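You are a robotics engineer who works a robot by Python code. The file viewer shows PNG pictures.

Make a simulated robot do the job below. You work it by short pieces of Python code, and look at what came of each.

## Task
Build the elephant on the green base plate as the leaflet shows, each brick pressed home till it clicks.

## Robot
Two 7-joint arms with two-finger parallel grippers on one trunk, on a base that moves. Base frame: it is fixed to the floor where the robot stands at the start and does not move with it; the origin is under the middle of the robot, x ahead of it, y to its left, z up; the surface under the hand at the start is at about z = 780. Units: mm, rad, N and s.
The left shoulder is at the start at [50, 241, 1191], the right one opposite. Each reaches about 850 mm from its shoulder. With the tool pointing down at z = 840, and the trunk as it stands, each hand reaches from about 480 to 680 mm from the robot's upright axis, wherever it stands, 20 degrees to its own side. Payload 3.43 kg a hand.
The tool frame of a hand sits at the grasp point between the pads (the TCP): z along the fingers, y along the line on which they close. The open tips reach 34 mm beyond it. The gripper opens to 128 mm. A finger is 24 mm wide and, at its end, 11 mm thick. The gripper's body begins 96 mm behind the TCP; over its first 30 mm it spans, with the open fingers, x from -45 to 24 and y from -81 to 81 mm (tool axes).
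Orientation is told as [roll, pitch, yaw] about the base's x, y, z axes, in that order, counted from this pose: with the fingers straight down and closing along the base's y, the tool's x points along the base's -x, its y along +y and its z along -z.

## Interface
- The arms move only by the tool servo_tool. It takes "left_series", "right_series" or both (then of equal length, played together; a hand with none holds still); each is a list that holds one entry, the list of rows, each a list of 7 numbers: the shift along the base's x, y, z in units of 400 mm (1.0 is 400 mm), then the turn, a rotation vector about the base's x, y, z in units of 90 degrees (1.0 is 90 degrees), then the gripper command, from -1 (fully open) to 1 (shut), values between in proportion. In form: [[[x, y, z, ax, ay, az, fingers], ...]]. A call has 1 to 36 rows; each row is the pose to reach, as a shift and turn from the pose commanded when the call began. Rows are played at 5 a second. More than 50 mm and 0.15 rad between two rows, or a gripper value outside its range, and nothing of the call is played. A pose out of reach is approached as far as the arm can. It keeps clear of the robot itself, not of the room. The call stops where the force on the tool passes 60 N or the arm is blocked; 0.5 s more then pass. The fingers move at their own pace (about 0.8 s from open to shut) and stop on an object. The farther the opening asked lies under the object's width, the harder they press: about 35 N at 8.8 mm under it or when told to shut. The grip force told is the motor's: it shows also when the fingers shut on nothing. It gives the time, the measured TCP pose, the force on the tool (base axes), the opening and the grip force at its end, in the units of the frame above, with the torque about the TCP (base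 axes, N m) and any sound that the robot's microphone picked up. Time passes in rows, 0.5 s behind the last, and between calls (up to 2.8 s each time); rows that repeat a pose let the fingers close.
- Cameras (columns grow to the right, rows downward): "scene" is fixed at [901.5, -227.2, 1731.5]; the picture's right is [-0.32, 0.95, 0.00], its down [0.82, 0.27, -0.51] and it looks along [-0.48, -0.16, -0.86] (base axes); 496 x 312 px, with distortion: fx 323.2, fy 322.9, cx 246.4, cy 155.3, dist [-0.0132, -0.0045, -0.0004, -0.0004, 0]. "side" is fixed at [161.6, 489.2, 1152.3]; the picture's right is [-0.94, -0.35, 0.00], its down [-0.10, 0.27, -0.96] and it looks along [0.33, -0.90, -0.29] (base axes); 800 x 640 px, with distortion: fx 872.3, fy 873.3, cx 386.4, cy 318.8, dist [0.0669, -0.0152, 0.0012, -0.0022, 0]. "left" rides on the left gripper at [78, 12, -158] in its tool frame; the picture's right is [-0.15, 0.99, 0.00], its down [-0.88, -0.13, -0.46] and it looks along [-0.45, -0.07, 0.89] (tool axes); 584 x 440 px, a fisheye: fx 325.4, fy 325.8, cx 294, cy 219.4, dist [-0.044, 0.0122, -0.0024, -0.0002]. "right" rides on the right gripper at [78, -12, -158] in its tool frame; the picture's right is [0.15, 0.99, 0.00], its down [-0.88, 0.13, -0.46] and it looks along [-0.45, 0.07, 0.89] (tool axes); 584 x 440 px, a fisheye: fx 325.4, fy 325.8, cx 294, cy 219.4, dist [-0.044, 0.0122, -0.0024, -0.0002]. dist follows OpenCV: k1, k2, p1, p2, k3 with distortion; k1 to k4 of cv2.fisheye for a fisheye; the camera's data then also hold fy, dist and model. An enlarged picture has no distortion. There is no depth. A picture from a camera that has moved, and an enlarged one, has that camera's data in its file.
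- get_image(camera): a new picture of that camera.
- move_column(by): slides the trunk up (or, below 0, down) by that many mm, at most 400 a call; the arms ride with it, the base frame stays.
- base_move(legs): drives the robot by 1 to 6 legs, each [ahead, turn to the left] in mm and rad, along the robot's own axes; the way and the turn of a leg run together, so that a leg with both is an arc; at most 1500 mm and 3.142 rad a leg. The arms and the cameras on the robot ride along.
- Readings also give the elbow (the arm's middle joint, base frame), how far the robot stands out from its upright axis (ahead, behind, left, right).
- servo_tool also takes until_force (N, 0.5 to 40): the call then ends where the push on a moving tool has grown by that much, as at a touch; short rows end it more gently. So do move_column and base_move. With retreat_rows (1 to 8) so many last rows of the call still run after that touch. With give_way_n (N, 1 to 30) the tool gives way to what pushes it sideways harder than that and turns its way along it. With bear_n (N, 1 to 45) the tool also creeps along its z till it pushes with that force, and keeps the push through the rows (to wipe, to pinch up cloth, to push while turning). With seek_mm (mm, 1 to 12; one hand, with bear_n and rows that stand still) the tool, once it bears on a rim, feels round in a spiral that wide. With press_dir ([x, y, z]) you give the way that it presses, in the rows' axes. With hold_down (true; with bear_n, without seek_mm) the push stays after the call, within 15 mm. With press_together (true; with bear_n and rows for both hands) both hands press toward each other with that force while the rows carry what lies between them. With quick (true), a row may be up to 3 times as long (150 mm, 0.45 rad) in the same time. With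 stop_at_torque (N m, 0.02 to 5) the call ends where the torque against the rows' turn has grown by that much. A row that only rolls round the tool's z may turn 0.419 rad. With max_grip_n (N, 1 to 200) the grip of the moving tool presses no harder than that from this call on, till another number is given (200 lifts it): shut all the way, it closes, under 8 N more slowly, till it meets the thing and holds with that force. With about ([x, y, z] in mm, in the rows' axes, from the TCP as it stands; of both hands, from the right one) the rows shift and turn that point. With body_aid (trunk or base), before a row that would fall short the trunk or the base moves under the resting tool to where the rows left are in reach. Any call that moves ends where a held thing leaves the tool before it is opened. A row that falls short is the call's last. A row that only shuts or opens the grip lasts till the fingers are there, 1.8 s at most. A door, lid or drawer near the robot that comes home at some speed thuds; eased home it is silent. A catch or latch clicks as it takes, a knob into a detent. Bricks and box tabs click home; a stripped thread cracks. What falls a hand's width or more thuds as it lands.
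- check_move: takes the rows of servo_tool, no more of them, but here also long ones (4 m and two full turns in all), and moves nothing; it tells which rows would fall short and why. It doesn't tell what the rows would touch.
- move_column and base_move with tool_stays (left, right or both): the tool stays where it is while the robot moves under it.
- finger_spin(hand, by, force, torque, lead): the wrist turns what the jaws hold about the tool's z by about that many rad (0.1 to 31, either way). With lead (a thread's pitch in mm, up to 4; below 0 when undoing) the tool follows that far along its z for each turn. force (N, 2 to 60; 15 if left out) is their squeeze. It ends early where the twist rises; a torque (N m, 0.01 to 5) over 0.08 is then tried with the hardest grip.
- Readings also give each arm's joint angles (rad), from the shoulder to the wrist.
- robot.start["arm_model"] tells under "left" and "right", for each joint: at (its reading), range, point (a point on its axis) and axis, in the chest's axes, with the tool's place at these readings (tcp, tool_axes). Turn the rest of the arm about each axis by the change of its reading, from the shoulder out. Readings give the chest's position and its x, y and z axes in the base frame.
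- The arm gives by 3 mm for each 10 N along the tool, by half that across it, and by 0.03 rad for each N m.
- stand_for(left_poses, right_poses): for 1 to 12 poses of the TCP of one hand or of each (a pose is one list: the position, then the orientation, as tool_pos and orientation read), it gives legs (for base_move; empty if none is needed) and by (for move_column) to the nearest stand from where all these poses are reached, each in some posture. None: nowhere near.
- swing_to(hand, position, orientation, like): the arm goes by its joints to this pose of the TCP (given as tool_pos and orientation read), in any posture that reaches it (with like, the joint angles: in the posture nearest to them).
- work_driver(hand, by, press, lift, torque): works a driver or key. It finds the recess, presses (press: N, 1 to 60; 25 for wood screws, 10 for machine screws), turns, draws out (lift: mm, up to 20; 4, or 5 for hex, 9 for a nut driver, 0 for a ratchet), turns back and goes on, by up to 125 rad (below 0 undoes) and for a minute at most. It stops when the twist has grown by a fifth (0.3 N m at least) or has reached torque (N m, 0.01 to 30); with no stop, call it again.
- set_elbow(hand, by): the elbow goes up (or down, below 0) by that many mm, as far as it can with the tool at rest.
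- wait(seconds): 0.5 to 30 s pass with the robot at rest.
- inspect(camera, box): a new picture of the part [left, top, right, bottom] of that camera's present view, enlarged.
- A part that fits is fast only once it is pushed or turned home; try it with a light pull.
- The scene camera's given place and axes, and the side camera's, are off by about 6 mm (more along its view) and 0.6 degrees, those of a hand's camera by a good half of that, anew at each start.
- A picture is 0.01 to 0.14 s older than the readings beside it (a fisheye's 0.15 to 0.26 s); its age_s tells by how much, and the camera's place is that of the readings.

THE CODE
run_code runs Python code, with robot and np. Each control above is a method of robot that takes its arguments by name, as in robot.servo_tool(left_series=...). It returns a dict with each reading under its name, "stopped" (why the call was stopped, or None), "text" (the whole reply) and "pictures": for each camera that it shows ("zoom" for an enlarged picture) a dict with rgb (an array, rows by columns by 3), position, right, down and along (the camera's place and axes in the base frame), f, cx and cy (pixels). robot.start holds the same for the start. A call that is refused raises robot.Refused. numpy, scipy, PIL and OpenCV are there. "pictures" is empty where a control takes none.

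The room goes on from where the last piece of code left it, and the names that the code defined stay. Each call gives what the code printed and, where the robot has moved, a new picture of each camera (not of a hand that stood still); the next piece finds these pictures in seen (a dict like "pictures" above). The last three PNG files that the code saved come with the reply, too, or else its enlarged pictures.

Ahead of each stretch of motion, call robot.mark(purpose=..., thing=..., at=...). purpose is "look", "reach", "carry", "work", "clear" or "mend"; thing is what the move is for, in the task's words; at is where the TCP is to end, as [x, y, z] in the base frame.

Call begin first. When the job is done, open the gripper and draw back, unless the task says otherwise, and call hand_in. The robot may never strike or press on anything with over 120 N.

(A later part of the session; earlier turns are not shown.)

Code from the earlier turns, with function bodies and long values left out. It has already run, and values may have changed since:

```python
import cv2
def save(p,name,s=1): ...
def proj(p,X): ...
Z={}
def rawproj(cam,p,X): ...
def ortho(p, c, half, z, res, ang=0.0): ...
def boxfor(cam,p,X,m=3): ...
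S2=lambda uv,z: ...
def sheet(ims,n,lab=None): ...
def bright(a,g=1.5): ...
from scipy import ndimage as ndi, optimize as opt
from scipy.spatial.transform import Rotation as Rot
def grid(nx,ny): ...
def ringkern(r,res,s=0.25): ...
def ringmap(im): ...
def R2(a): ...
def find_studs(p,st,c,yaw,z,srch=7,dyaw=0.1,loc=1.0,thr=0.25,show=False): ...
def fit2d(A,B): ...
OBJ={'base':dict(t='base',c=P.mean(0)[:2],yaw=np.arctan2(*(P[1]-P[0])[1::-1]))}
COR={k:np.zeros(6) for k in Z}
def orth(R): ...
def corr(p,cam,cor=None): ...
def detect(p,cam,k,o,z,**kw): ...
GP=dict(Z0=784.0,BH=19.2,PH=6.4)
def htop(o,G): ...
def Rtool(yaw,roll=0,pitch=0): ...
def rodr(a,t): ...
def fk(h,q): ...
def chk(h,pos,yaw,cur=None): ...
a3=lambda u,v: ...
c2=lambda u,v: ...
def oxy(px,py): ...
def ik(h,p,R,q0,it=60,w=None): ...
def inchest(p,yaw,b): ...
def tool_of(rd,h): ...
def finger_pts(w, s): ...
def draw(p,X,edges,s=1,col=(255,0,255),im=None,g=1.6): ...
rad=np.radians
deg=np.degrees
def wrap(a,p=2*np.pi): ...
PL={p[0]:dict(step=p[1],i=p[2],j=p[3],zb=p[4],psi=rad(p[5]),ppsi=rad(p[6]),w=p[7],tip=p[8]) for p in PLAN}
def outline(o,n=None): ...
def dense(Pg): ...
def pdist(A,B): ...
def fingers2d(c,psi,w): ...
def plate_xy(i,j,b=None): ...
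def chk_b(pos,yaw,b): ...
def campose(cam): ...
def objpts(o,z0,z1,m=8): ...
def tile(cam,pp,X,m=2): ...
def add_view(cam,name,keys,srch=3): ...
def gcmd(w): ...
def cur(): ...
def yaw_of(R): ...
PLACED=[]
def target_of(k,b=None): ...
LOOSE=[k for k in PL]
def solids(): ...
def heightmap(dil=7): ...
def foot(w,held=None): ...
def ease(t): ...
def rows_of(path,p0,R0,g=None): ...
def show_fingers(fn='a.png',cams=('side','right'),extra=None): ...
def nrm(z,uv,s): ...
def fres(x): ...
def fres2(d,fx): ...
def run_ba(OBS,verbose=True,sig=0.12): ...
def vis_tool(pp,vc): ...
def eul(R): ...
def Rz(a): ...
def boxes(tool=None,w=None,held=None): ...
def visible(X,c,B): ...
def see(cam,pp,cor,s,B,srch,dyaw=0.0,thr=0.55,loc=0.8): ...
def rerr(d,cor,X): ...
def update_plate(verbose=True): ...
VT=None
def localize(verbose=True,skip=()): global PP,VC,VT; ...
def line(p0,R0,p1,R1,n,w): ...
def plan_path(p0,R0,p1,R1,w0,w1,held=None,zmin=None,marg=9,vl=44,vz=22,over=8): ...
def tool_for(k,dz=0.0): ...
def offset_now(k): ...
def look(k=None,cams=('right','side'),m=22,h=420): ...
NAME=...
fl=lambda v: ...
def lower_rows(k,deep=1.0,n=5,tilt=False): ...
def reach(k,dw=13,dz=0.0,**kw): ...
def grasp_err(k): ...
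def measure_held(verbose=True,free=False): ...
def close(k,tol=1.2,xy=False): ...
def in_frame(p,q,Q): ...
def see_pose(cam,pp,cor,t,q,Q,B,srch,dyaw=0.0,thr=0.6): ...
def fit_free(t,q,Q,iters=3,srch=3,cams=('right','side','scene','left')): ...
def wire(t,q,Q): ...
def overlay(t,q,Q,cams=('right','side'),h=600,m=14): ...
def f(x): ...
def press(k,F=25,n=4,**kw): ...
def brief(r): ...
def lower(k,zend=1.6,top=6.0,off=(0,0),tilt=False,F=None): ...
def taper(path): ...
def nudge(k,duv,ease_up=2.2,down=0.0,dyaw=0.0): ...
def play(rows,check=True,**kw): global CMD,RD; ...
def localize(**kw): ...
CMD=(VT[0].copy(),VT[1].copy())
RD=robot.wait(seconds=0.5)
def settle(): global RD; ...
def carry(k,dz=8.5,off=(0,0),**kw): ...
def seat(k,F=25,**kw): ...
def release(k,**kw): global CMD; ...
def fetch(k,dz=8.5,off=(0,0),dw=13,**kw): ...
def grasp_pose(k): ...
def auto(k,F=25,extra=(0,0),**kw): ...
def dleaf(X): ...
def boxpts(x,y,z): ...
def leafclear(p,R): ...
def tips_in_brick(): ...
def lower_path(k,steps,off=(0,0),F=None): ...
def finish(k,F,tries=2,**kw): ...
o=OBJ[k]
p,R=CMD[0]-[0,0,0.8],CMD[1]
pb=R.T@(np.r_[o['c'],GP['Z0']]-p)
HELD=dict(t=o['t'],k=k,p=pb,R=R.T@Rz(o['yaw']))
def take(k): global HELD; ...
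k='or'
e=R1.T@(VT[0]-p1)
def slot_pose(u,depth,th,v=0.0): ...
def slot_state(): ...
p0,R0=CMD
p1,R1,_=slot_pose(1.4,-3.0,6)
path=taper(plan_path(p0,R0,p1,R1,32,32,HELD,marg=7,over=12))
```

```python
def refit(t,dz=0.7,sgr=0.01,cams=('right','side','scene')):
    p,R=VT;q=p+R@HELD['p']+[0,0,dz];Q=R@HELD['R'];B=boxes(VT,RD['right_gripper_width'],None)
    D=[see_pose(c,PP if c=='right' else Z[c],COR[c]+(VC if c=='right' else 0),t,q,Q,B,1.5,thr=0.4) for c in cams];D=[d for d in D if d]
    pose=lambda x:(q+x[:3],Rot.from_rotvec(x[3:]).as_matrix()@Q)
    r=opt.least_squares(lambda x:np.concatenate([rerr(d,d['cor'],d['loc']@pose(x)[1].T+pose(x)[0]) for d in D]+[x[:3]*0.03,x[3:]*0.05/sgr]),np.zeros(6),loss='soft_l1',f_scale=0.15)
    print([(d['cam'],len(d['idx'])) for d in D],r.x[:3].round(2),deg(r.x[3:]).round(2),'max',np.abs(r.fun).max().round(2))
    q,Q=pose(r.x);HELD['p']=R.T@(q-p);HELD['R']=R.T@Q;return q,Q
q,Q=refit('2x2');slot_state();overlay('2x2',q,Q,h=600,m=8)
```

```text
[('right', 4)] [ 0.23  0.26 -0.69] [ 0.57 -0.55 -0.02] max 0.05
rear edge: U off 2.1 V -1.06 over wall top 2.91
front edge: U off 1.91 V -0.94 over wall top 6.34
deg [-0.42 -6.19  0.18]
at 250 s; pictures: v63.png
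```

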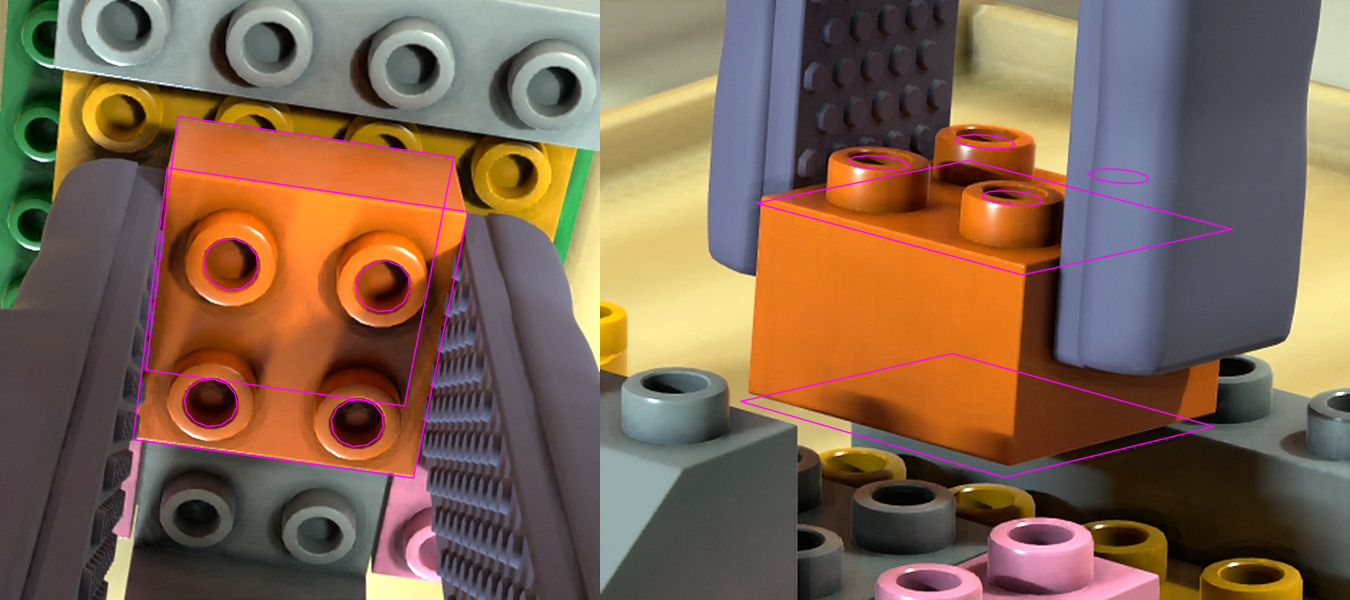

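```python
X,E=wire('2x2',q,Q);m=8
zS=corr(tile('side',Z['side'],np.concatenate([X+d for d in([m,m,m],[-m,-m,-m],[m,-m,0],[-m,m,0])])),'side');s=600/640
print(((proj(zS,X[:8])+0.5)*s-0.5+[600,0]).round(0))
Lc=(X[:8]-q)@Q
dR=see_pose('right',PP,COR['right']+VC,'2x2',q,Q,[],1.5)
uvm=(proj(zS,X[:8])+0.5)*s-0.5+[600,0];man=[]
for uv in[(750,392),(1010,464),(1214,411),(762,198),(1022,264)]:
    i=np.argmin(np.linalg.norm(uvm-uv,axis=1));man.append((i,(np.array(uv)-[600,0]+0.5)/s-0.5))
def f(x):
    Qq=Rot.from_rotvec(x[3:]).as_matrix()@Q
    return np.r_[rerr(dR,dR['cor'],dR['loc']@Qq.T+q+x[:3]),np.concatenate([(proj(zS,Qq@Lc[i]+q+x[:3])[0]-uv)*np.linalg.norm(q-zS['position'])/zS['f'] for i,uv in man])]
r=opt.least_squares(f,np.zeros(6));print(r.fun.round(2));q=q+r.x[:3];Q=Rot.from_rotvec(r.x[3:]).as_matrix()@Q
p,R=VT;HELD['p']=R.T@(q-p);HELD['R']=R.T@Q;print(HELD['p']);slot_state();overlay('2x2',q,Q,h=500,m=8)
```

```text
[[ 952.  353.]
 [ 740.  401.]
 [1004.  477.]
 [1214.  426.]
 [ 968.  160.]
 [ 756.  203.]
 [1022.  274.]
 [1232.  229.]]
[-0.09 -0.03  0.03  0.1  -0.12 -0.06  0.02  0.03 -0.39  0.09  0.01  0.21
  0.56  0.09 -0.3  -0.31  0.26 -0.04]
[-6.58552089e-02 -2.97928631e-02  4.19846661e+01]
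rear edge: U off 1.32 V -0.93 over wall top 4.01
front edge: U off 1.17 V -0.88 over wall top 7.09
deg [ 0.05 -5.55  0.1 ]
at 250 s; pictures: v64.png
```

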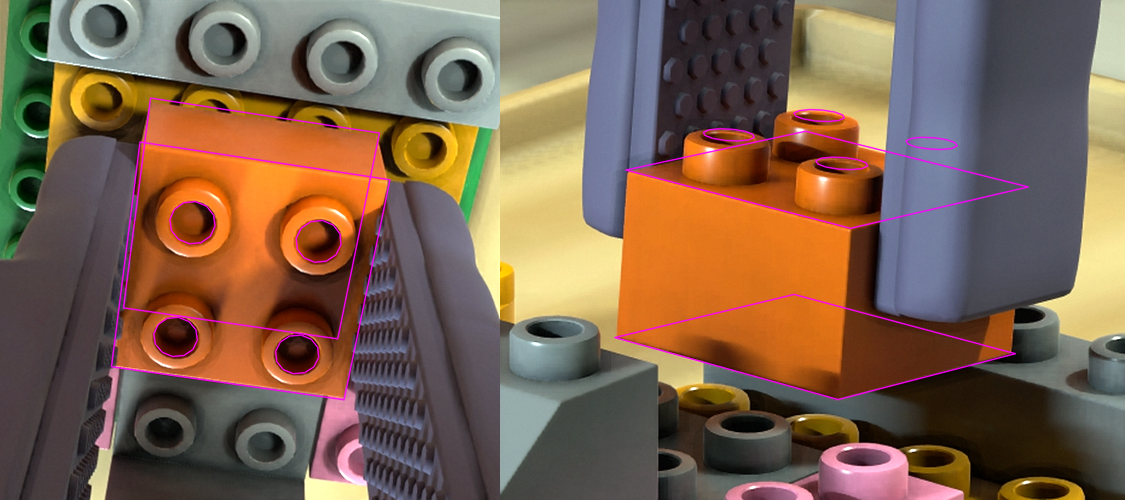

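```python
steps=[(1.4,-2.0,5.8),(1.4,0.2,6),(1.2,1.4,6),(0.5,1.7,6),(-0.2,1.7,5.3),(-0.6,1.7,4.3),(-0.8,1.8,3.0),(-0.9,2.1,1.6),(-1.0,2.8,0.5),(-1.0,4.0,0),(-0.9,5.5,0),(-0.8,6.4,0),(-0.8,6.6,0)]
path=[slot_pose(*s_,v=-0.1) for s_ in steps]
play(rows_of(path,*VT,1.0),until_force=7);update_plate();localize();measure_held();slot_state();offset_now('or');overlay('2x2',VT[0]+VT[1]@HELD['p'],VT[1]@HELD['R'],h=500)
```

```text
t 253.2 F [-0.5, 0.3, -0.4] M [0.0, -0.02, 0.05] w 30.6 q [ 0.62  2.01 -1.07  2.34  1.56 -1.03 -0.31] | 
plate moved [-0.14 -0.32] -0.072 n 43 med 0.056 max 0.23
hand at [ 404.19 -289.78  904.76] [-0.005  -0.0043  1.1987] n 10 med 0.019 max 0.06 vs reading [ 0.8  1.2 -2.1]
   seen - commanded (UVz, deg) [ 0.11 -0.36  0.95 -0.11  0.2  -0.11]
held change [-0.03  0.03 -0.11] [ 0.   -0.    0.26] [('right', 4)] max 0.08 in tool [-0.1, 0.0, 42.1]
rear edge: U off -0.57 V 0.44 over wall top -5.8
front edge: U off -0.57 V 0.36 over wall top -5.6
deg [-0.03 -0.36 -0.13]
brick off target (U,V,z) [-0.57  0.4   7.1 ] deg [-0.03 -0.36 -0.13]
at 253 s; pictures: scene, right, side, v65.png
```

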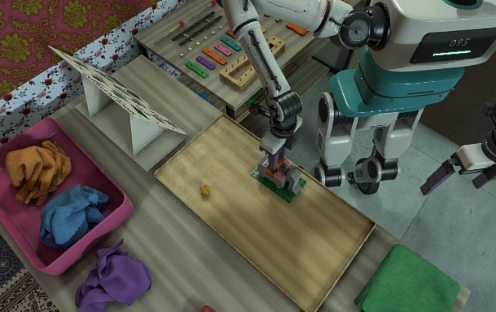

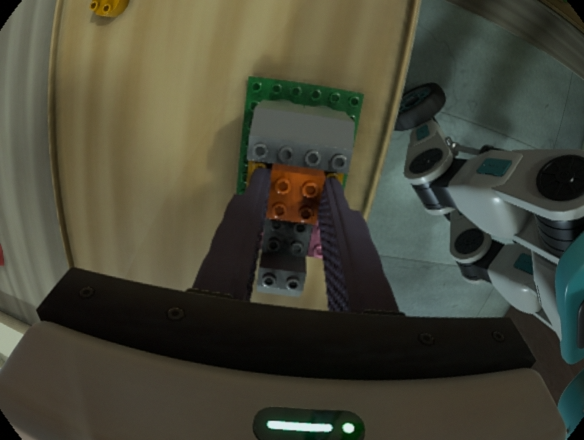

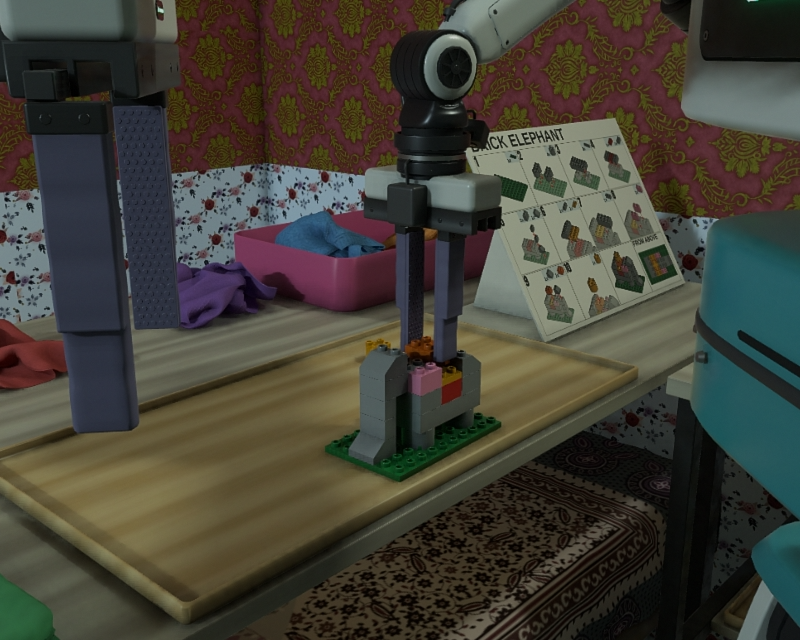

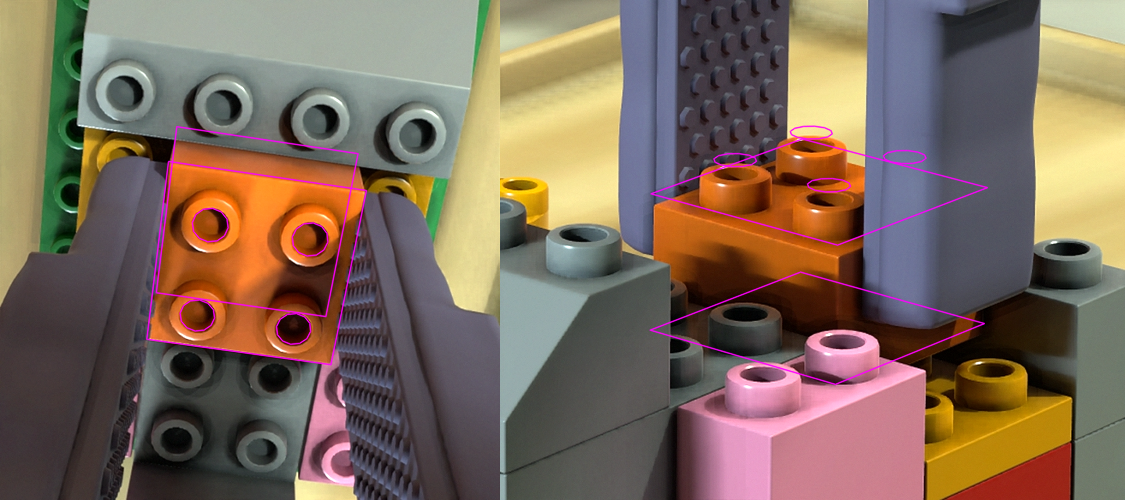

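```python
d=R2(OBJ['base']['yaw'])@[0,-0.3]/400
play([[float(d[0]*s),float(d[1]*s),-z/400,0,0,0,1.0] for s,z in((1,0.3),(1,1.5),(1,3.0),(1,3.9),(1,4.1))],check=False)
update_plate();localize();measure_held();finish('or',25);overlay('2x2',VT[0]+VT[1]@HELD['p'],VT[1]@HELD['R'],h=500)
```

```text
t 254.3 F [-1.1, -1.3, 5.6] M [-0.04, 0.05, 0.01] w 30.6 q [ 0.61  2.   -1.07  2.34  1.55 -1.03 -0.3 ] | 
plate moved [0.   0.11] -0.012 n 44 med 0.065 max 0.24
hand at [ 404.78 -289.34  901.61] [-0.0065 -0.0029  1.1995] n 10 med 0.027 max 0.06 vs reading [ 0.3  1.1 -1.8]
   seen - commanded (UVz, deg) [ 0.67 -0.52  1.89 -0.2   0.27 -0.06]
held change [ 0.04  0.28 -0.66] [ 0.01 -0.   -0.08] [('right', 4), ('side', 2)] max 0.19 in tool [-0.4, 0.1, 42.8]
brick off target (U,V,z) [ 0.16 -0.04  3.29] deg [-0.11 -0.29 -0.14]
t 255.3 F [-2.7, -1.7, 23.8] M [-0.1, 0.34, -0.02] w 30.6 q [ 0.61  1.99 -1.07  2.33  1.54 -1.03 -0.3 ] | heard: click
plate moved [0.01 0.02] -0.009 n 44 med 0.05 max 0.23
hand at [ 404.85 -289.09  898.34] [-0.0072  0.0021  1.1999] n 10 med 0.022 max 0.06 vs reading [ 0.5 -0.3 -1.6]
   seen - commanded (UVz, deg) [ 0.74 -0.52 -1.37 -0.23  0.56 -0.04]
held change [-0.02 -0.03  0.08] [ 0.01 -0.01 -0.  ] [('right', 4), ('side', 2)] max 0.15 in tool [-0.3, 0.1, 42.7]
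brick off target (U,V,z) [ 0.15 -0.04  0.1 ] deg [-0.15 -0.01 -0.12]
click True
at 255 s; pictures: scene, right, side, v66.png
```

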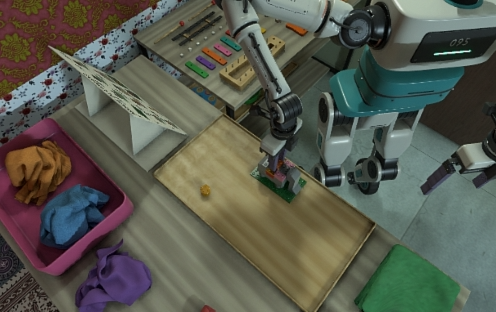

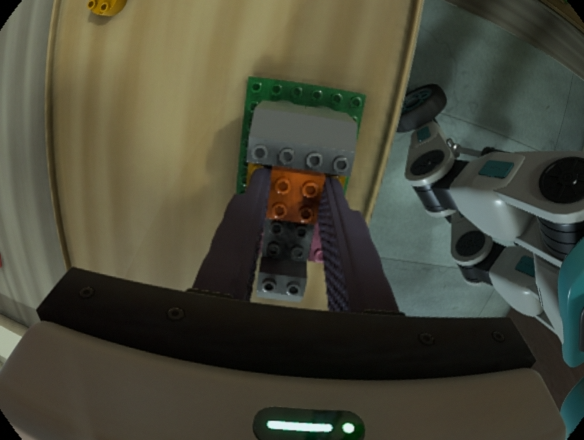

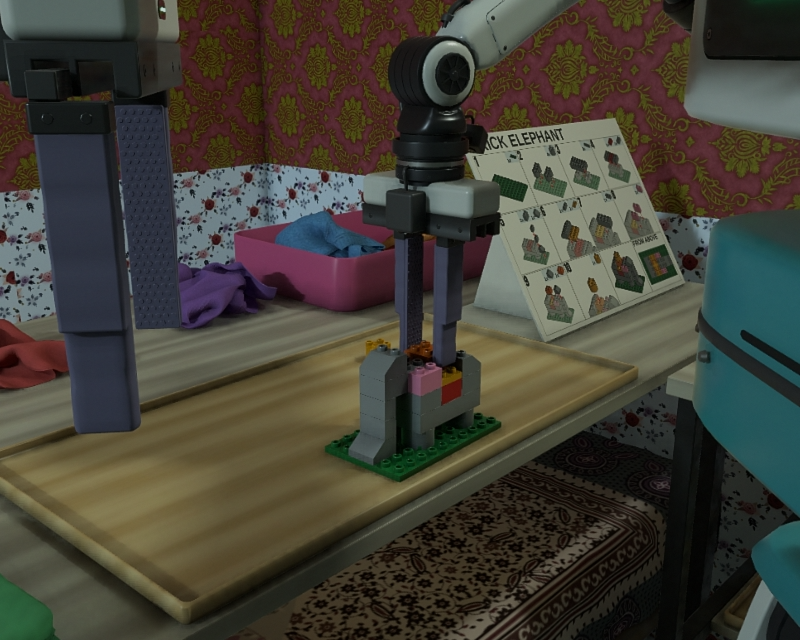

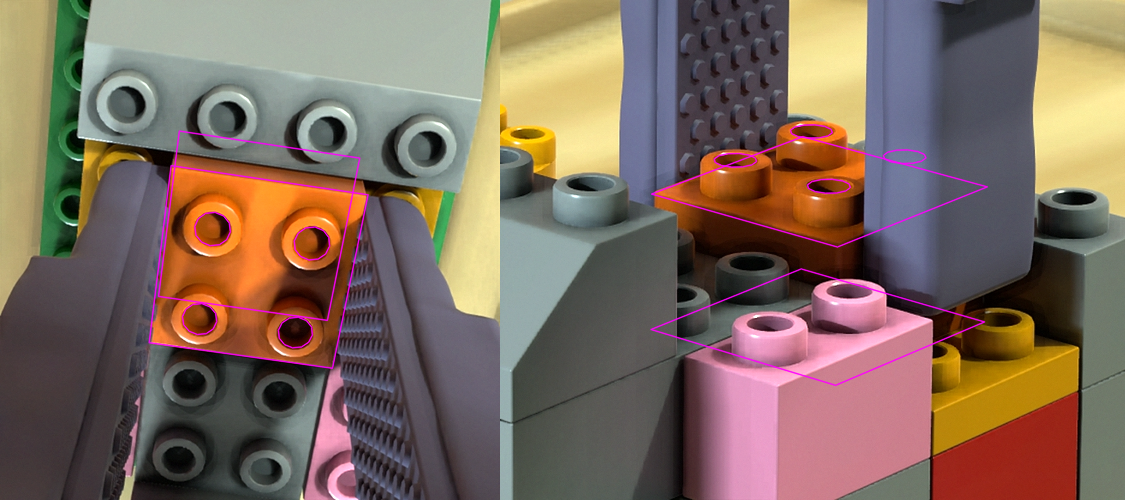

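```python
PL['yr'].update(tip=5.5)
release('or');fetch('yr');overlay('round',VT[0]+VT[1]@HELD['p'],VT[1]@HELD['R'],h=500)
```

```text
t 256.4 F [0.2, -0.6, 0.3] M [0.04, 0.0, -0.01] w 43.5 q [ 0.61  1.99 -1.07  2.33  1.54 -1.04 -0.3 ] | 
plate moved [0.47 0.13] 0.063 n 46 med 0.06 max 0.23
hand at [ 405.98 -288.9   897.37] [-0.0052  0.0017  1.2015] n 14 med 0.032 max 0.15 vs reading [ 0.5  1.1 -0.4]
   seen - commanded (UVz, deg) [  1.34  -1.42 -11.27  -0.12   0.54   0.05]
height change -0.98
rows 15 top 936
t 259.9 F [0.8, 0.3, 0.1] M [0.01, -0.03, 0.03] w 44.2 q [ 0.6   1.74 -1.24  1.4   1.87 -0.98 -0.85] | 
hand at [ 527.3  -482.64  825.36] [ 0.0029 -0.0032  0.8952] n 15 med 0.05 max 0.21 vs reading [-1.4  1.5 -1.7]
   seen - commanded (UVz, deg) [-1.25  1.6   0.09  0.1  -0.22 -0.03]
grasp error in tool axes [ 1.8   1.03 -0.09] deg [-0.17 -0.18  0.03] tips over floor 5.59
t 261.0 F [-0.6, 0.2, 0.8] M [-0.01, -0.02, 0.0] w 30.4 q [ 0.6   1.74 -1.24  1.4   1.87 -0.98 -0.85] | 
hand at [ 527.25 -482.59  824.89] [ 0.0026 -0.0034  0.8967] n 11 med 0.046 max 0.07 vs reading [-1.4  1.7 -2.1]
   seen - commanded (UVz, deg) [-1.22  1.65 -0.38  0.08 -0.23  0.06]
held change [ 0.32  0.22 -0.1 ] [ 0.01 -0.01 -0.3 ] [('right', 4), ('scene', 3)] max 0.22 in tool [-2.0, -0.1, 39.8]
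rows 15 top 938
t 264.1 F [0.1, -0.1, 0.0] M [-0.02, -0.04, 0.02] w 30.4 q [ 0.65  2.05 -1.03  2.35  1.63 -1.07 -0.36] | 
plate moved [-0.03 -0.  ] -0.009 n 45 med 0.057 max 0.35
hand at [ 403.36 -290.28  923.15] [ 0.0022 -0.0078  1.21  ] n 10 med 0.023 max 0.1 vs reading [-0.5  0.6 -1.6]
   seen - commanded (UVz, deg) [ 0.32  1.55  0.06 -0.02 -0.27  0.23]
held change [ 0.03  0.15 -0.26] [ 0.01 -0.    0.15] [('right', 4), ('side', 1)] max 0.07 in tool [-2.2, -0.1, 40.1]
brick off target (U,V,z) [0.48 1.56 8.3 ] deg [-0.02 -0.28  0.39]
at 265 s; pictures: scene, right, side, v67.png
```

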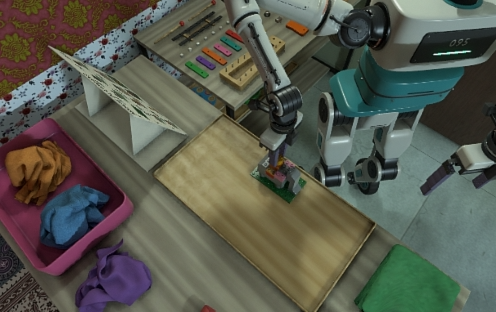

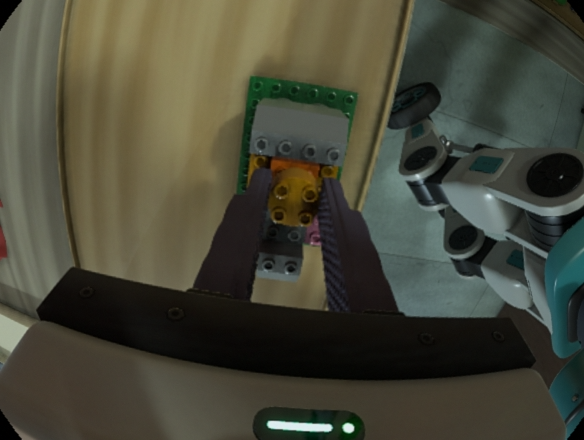

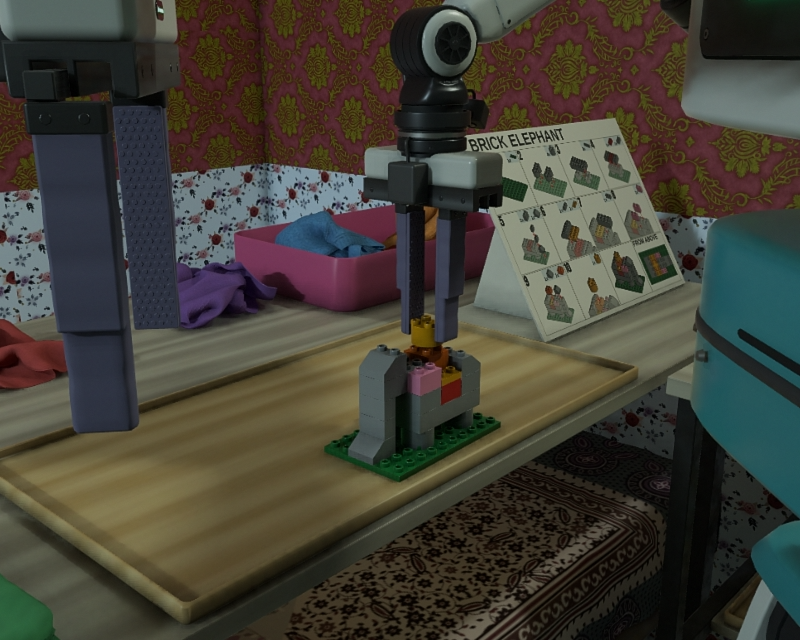

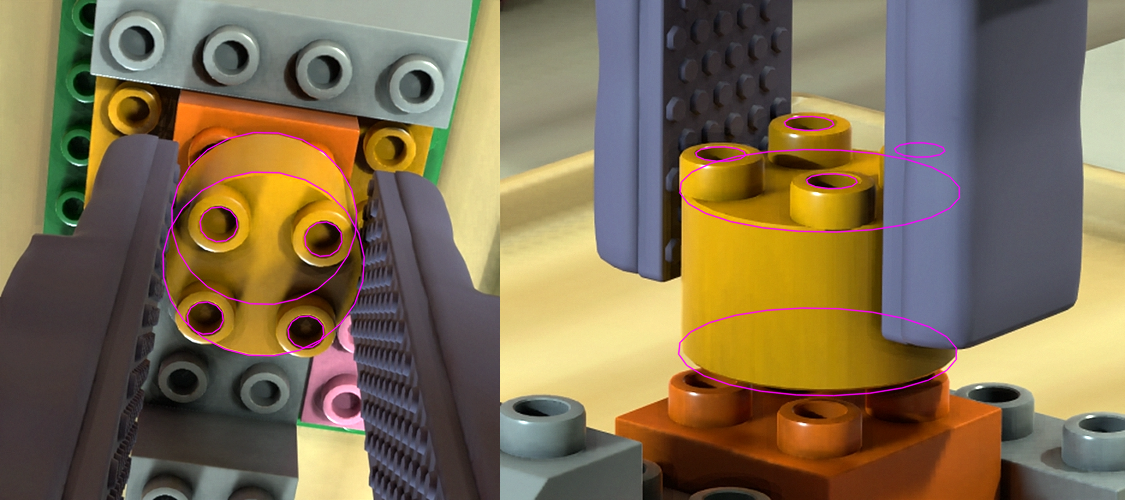

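```python
lower('yr',zend=1.4,off=(0.35,0.4));finish('yr',25);look('yr',m=20)
```

```text
t 265.8 F [0.0, -0.5, 4.5] M [-0.03, 0.03, 0.0] w 30.4 q [ 0.64  2.04 -1.05  2.34  1.62 -1.06 -0.35] | 
plate moved [-0.03 -0.75] -0.007 n 45 med 0.056 max 0.28
hand at [ 404.79 -291.92  918.43] [ 0.0021 -0.0078  1.2009] n 10 med 0.023 max 0.12 vs reading [ 1.   1.1 -1.7]
   seen - commanded (UVz, deg) [-0.56  0.76  2.24 -0.03 -0.27  0.09]
held change [-0.    0.03 -0.12] [ 0.01 -0.   -0.12] [('right', 4), ('side', 2)] max 0.19 in tool [-2.2, -0.1, 40.2]
asked UV [-0.13 -1.14] missed by [-0.88 -0.79]
brick off target (U,V,z) [ 0.22 -0.14  3.46] deg [-0.03 -0.29 -0.25]
brick off target (U,V,z) [ 0.22 -0.14  3.46] deg [-0.03 -0.29 -0.25]
t 266.8 F [-1.8, -1.5, 23.4] M [0.0, 0.15, 0.04] w 30.4 q [ 0.63  2.03 -1.05  2.33  1.61 -1.05 -0.35] | heard: click
plate moved [0.04 0.02] 0.003 n 45 med 0.048 max 0.27
hand at [ 404.77 -291.83  915.03] [-5.0000e-04 -7.2000e-03  1.2011e+00] n 10 med 0.028 max 0.09 vs reading [ 0.5  0.9 -2.3]
   seen - commanded (UVz, deg) [-0.51  0.7  -1.16 -0.18 -0.23  0.1 ]
held change [-0.    0.01 -0.01] [ 0.01 -0.    0.03] [('right', 4), ('side', 2)] max 0.19 in tool [-2.2, -0.1, 40.2]
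brick off target (U,V,z) [ 0.24 -0.16  0.05] deg [-0.18 -0.27 -0.22]
click True
at 267 s; pictures: scene, right, side, v68.png
```

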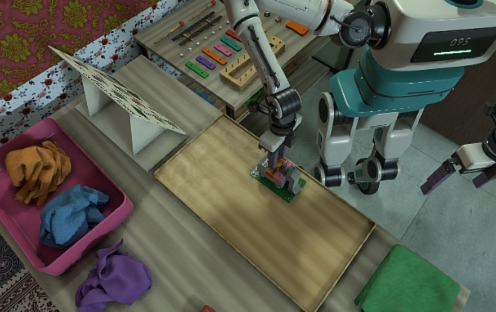

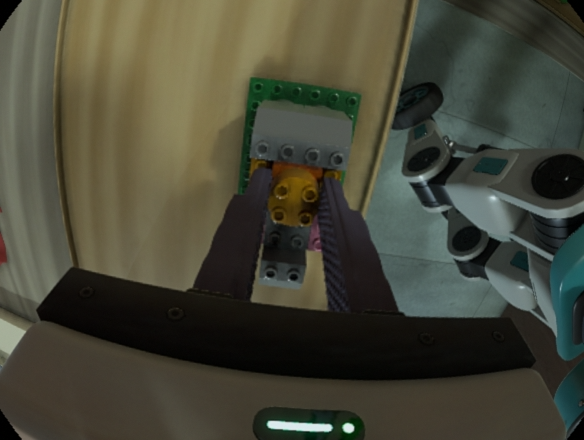

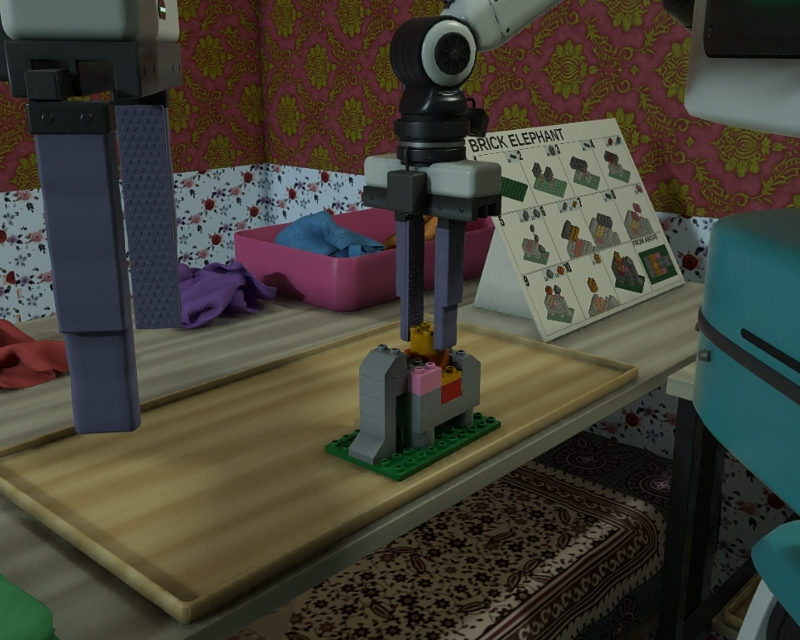

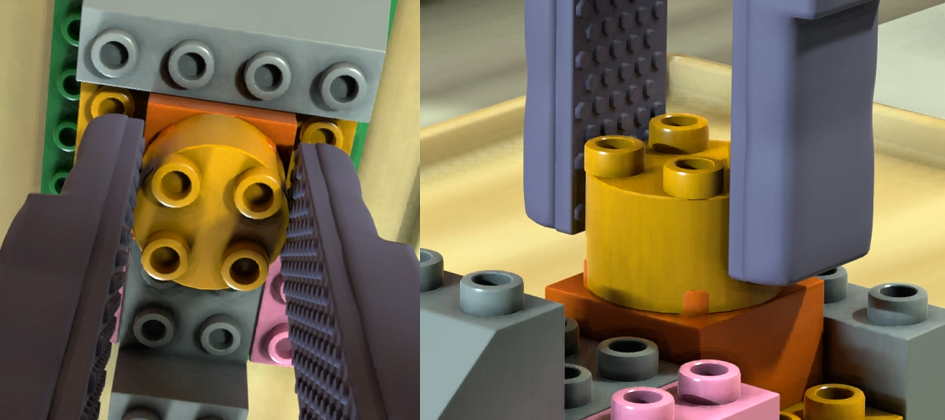

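```python
release('yr')
p0,R0=VT;p1=np.array([395.,-400.,1035.]);N=11;path=[]
for i in range(1,N+1):
    s=ease((i-3)/(N-3));path.append((np.r_[p0[:2]+(p1-p0)[:2]*s,p0[2]+(p1[2]-p0[2])*ease(i/(N-2))],R0,43+85*ease((i-1)/6)))
print(min(leafclear(p,R) for p,R,w in path))
robot.mark(purpose='clear',thing='the finished elephant',at=fl(p1))
play(rows_of(path,p0,R0));settle();update_plate()
b=OBJ['base'];X=objpts(b,GP['Z0'],GP['Z0']+115,4);ims=[]
for cam in('side','scene','left'):
    z=tile(cam,campose(cam),X);a=bright(z['rgb'],1.8);ims.append(cv2.resize(a,None,fx=800/a.shape[0],fy=800/a.shape[0],interpolation=cv2.INTER_CUBIC))
save(ims[0],'end1.png');save(np.concatenate(ims[1:],1),'end2.png')
# heights of the top bricks from the two fixed cameras
B=boxes(cur(),128,None)
for k in PLACED:
    t=target_of(k);D=[d for d in(see(c,Z[c],COR[c],t,B,2) for c in('side','scene')) if d]
    if len(D)==2:
        r=opt.least_squares(lambda x:np.concatenate([rerr(d,COR[d['cam']],d['X']+x) for d in D]),np.zeros(3),loss='soft_l1',f_scale=0.15)
        print(k,(Rz(b['yaw']).T@r.x).round(2),[len(d['idx']) for d in D])
print('plate shift',(b['c']-np.array([409.2,-272.5])).round(1),round(deg(b['yaw'])-68.57,2),len(PLACED),LOOSE)
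```

```text
t 268.0 F [-0.5, 0.0, 0.1] M [0.0, 0.0, 0.02] w 43.2 q [ 0.63  2.03 -1.05  2.34  1.61 -1.05 -0.35] | 
plate moved [ 0. -0.] 0.0 n 46 med 0.062 max 0.27
hand at [ 404.67 -291.84  913.75] [ 3.0000e-04 -7.0000e-03  1.2021e+00] n 14 med 0.025 max 0.12 vs reading [ 0.6  1.  -3.1]
   seen - commanded (UVz, deg) [ -0.56   0.83 -11.22  -0.14  -0.22   0.16]
height change -1.28
235.8854396559649
t 270.7 F [0.5, -0.1, 0.4] M [0.0, -0.02, -0.01] w 128.0 q [ 0.88  2.38 -1.05  2.13  2.   -1.34 -0.92] | 
plate moved [-0.01  0.03] -0.021 n 55 med 0.07 max 0.46
pkB [0.11 0.21 0.07] [2, 2]
yr [ 0.07 -0.01  0.14] [1, 4]
plate shift [ 2.1 -2.3] 0.13 20 []
at 271 s; pictures: scene, right, side, end1.png
```

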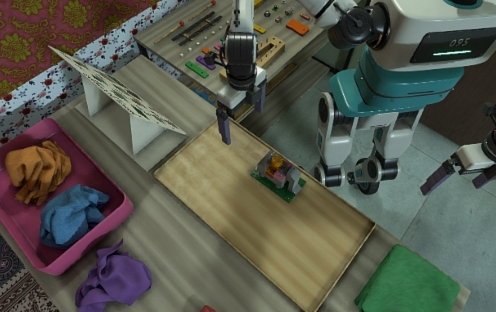

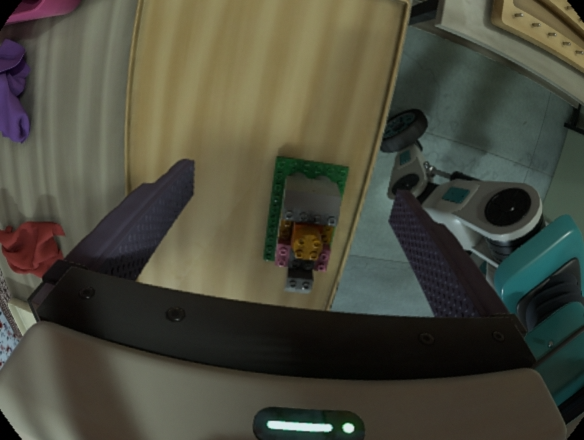

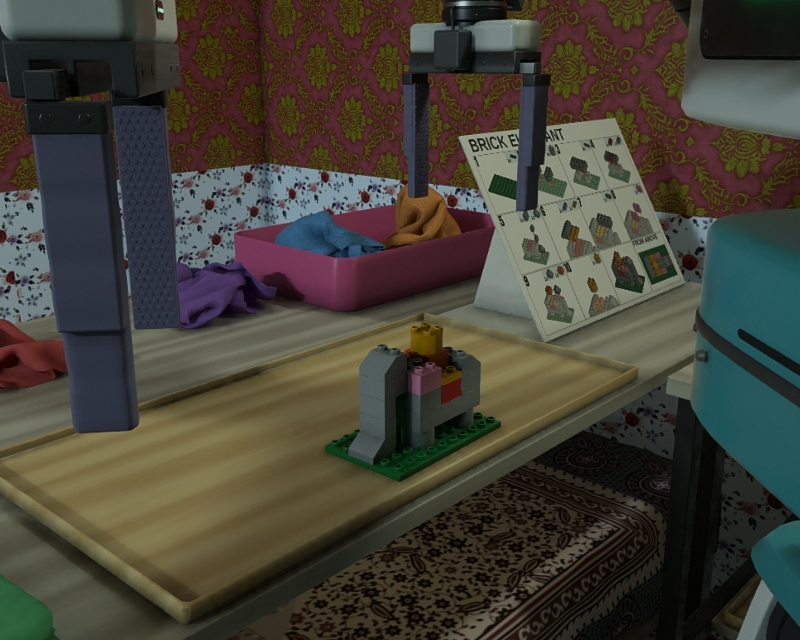

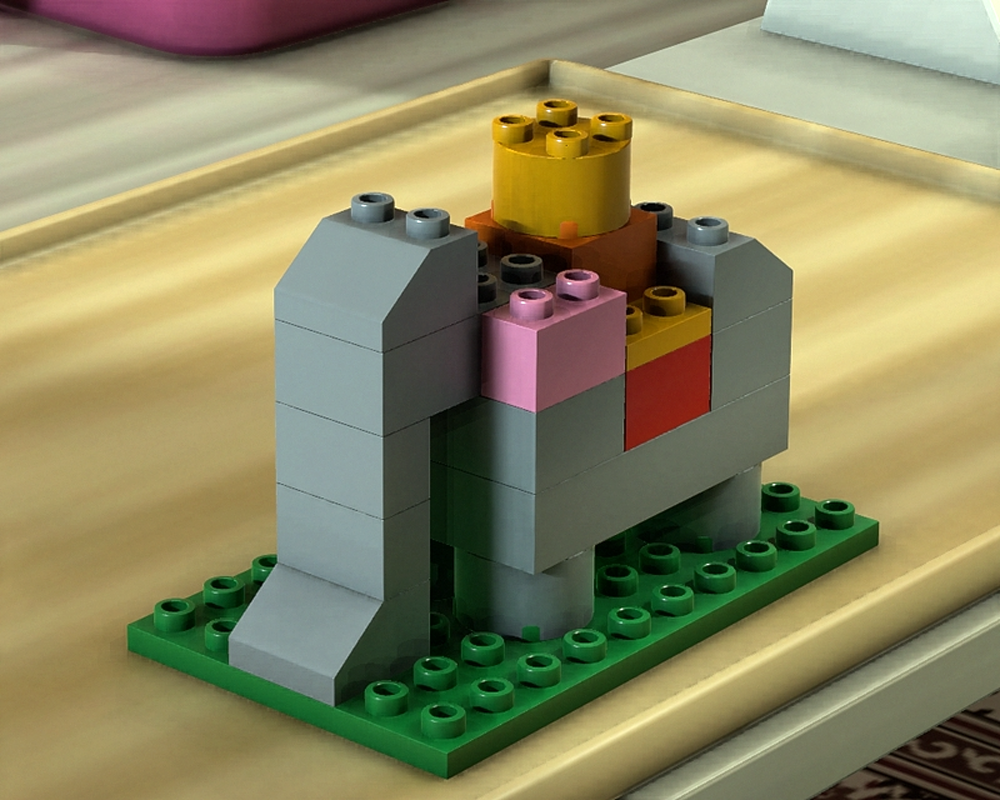

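View /workdir/runs/start0/end2.png

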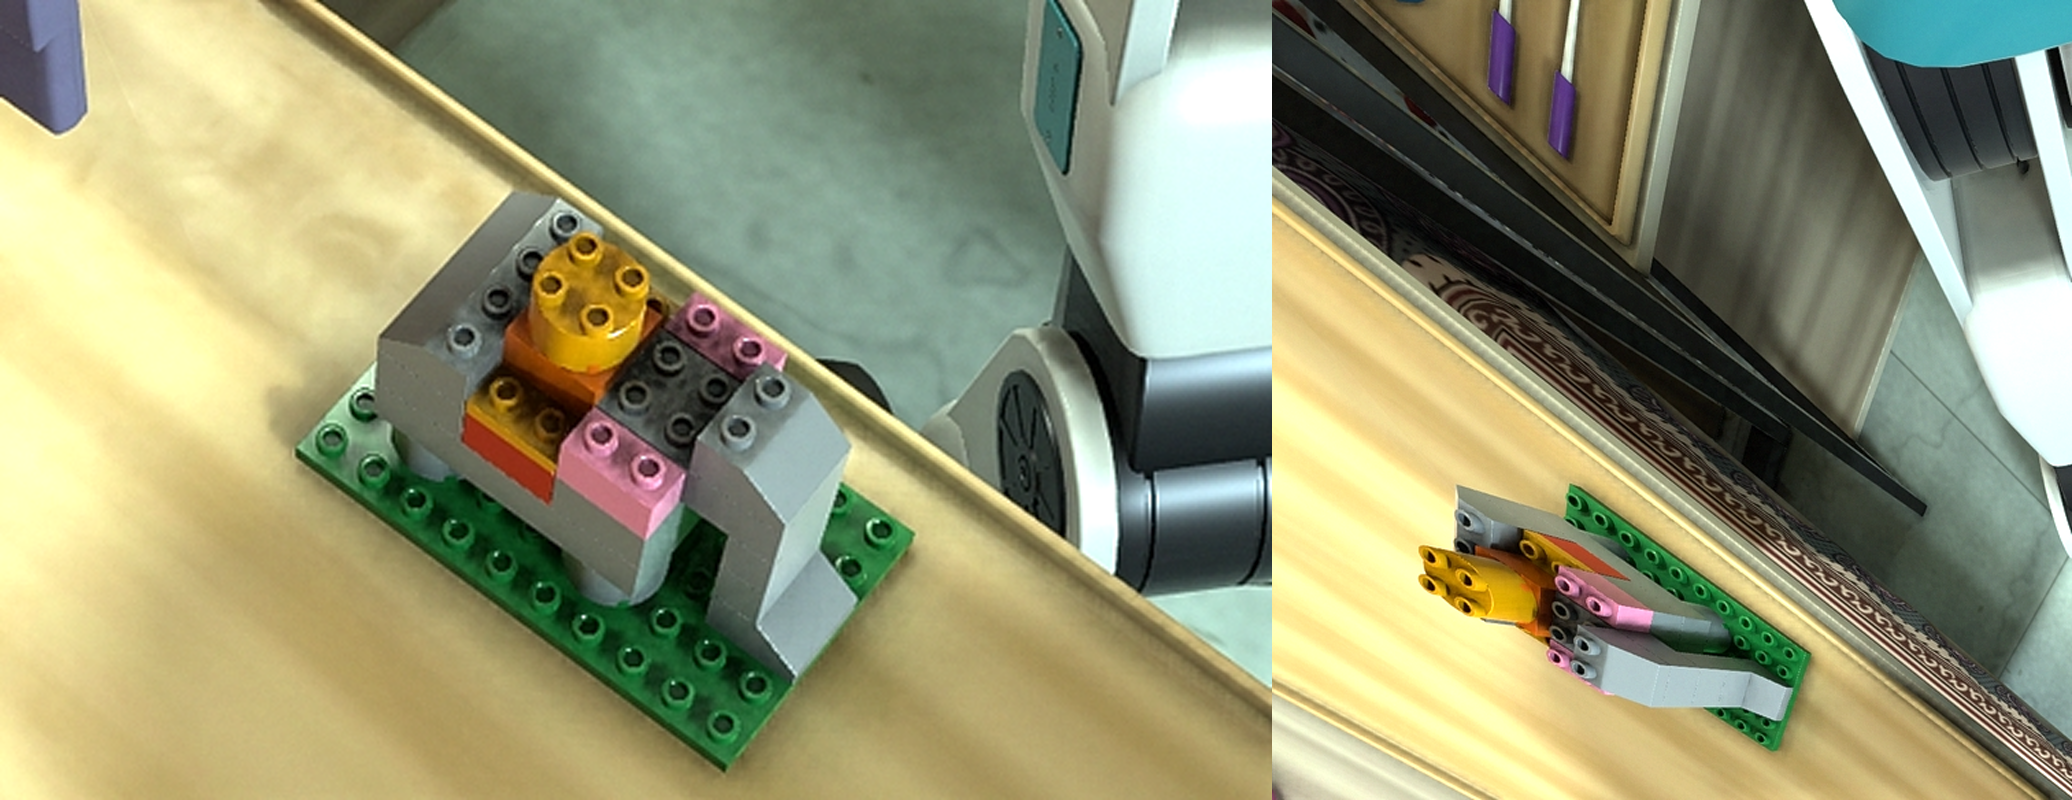

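Request:
hand_in()

```text
Handed in.
```

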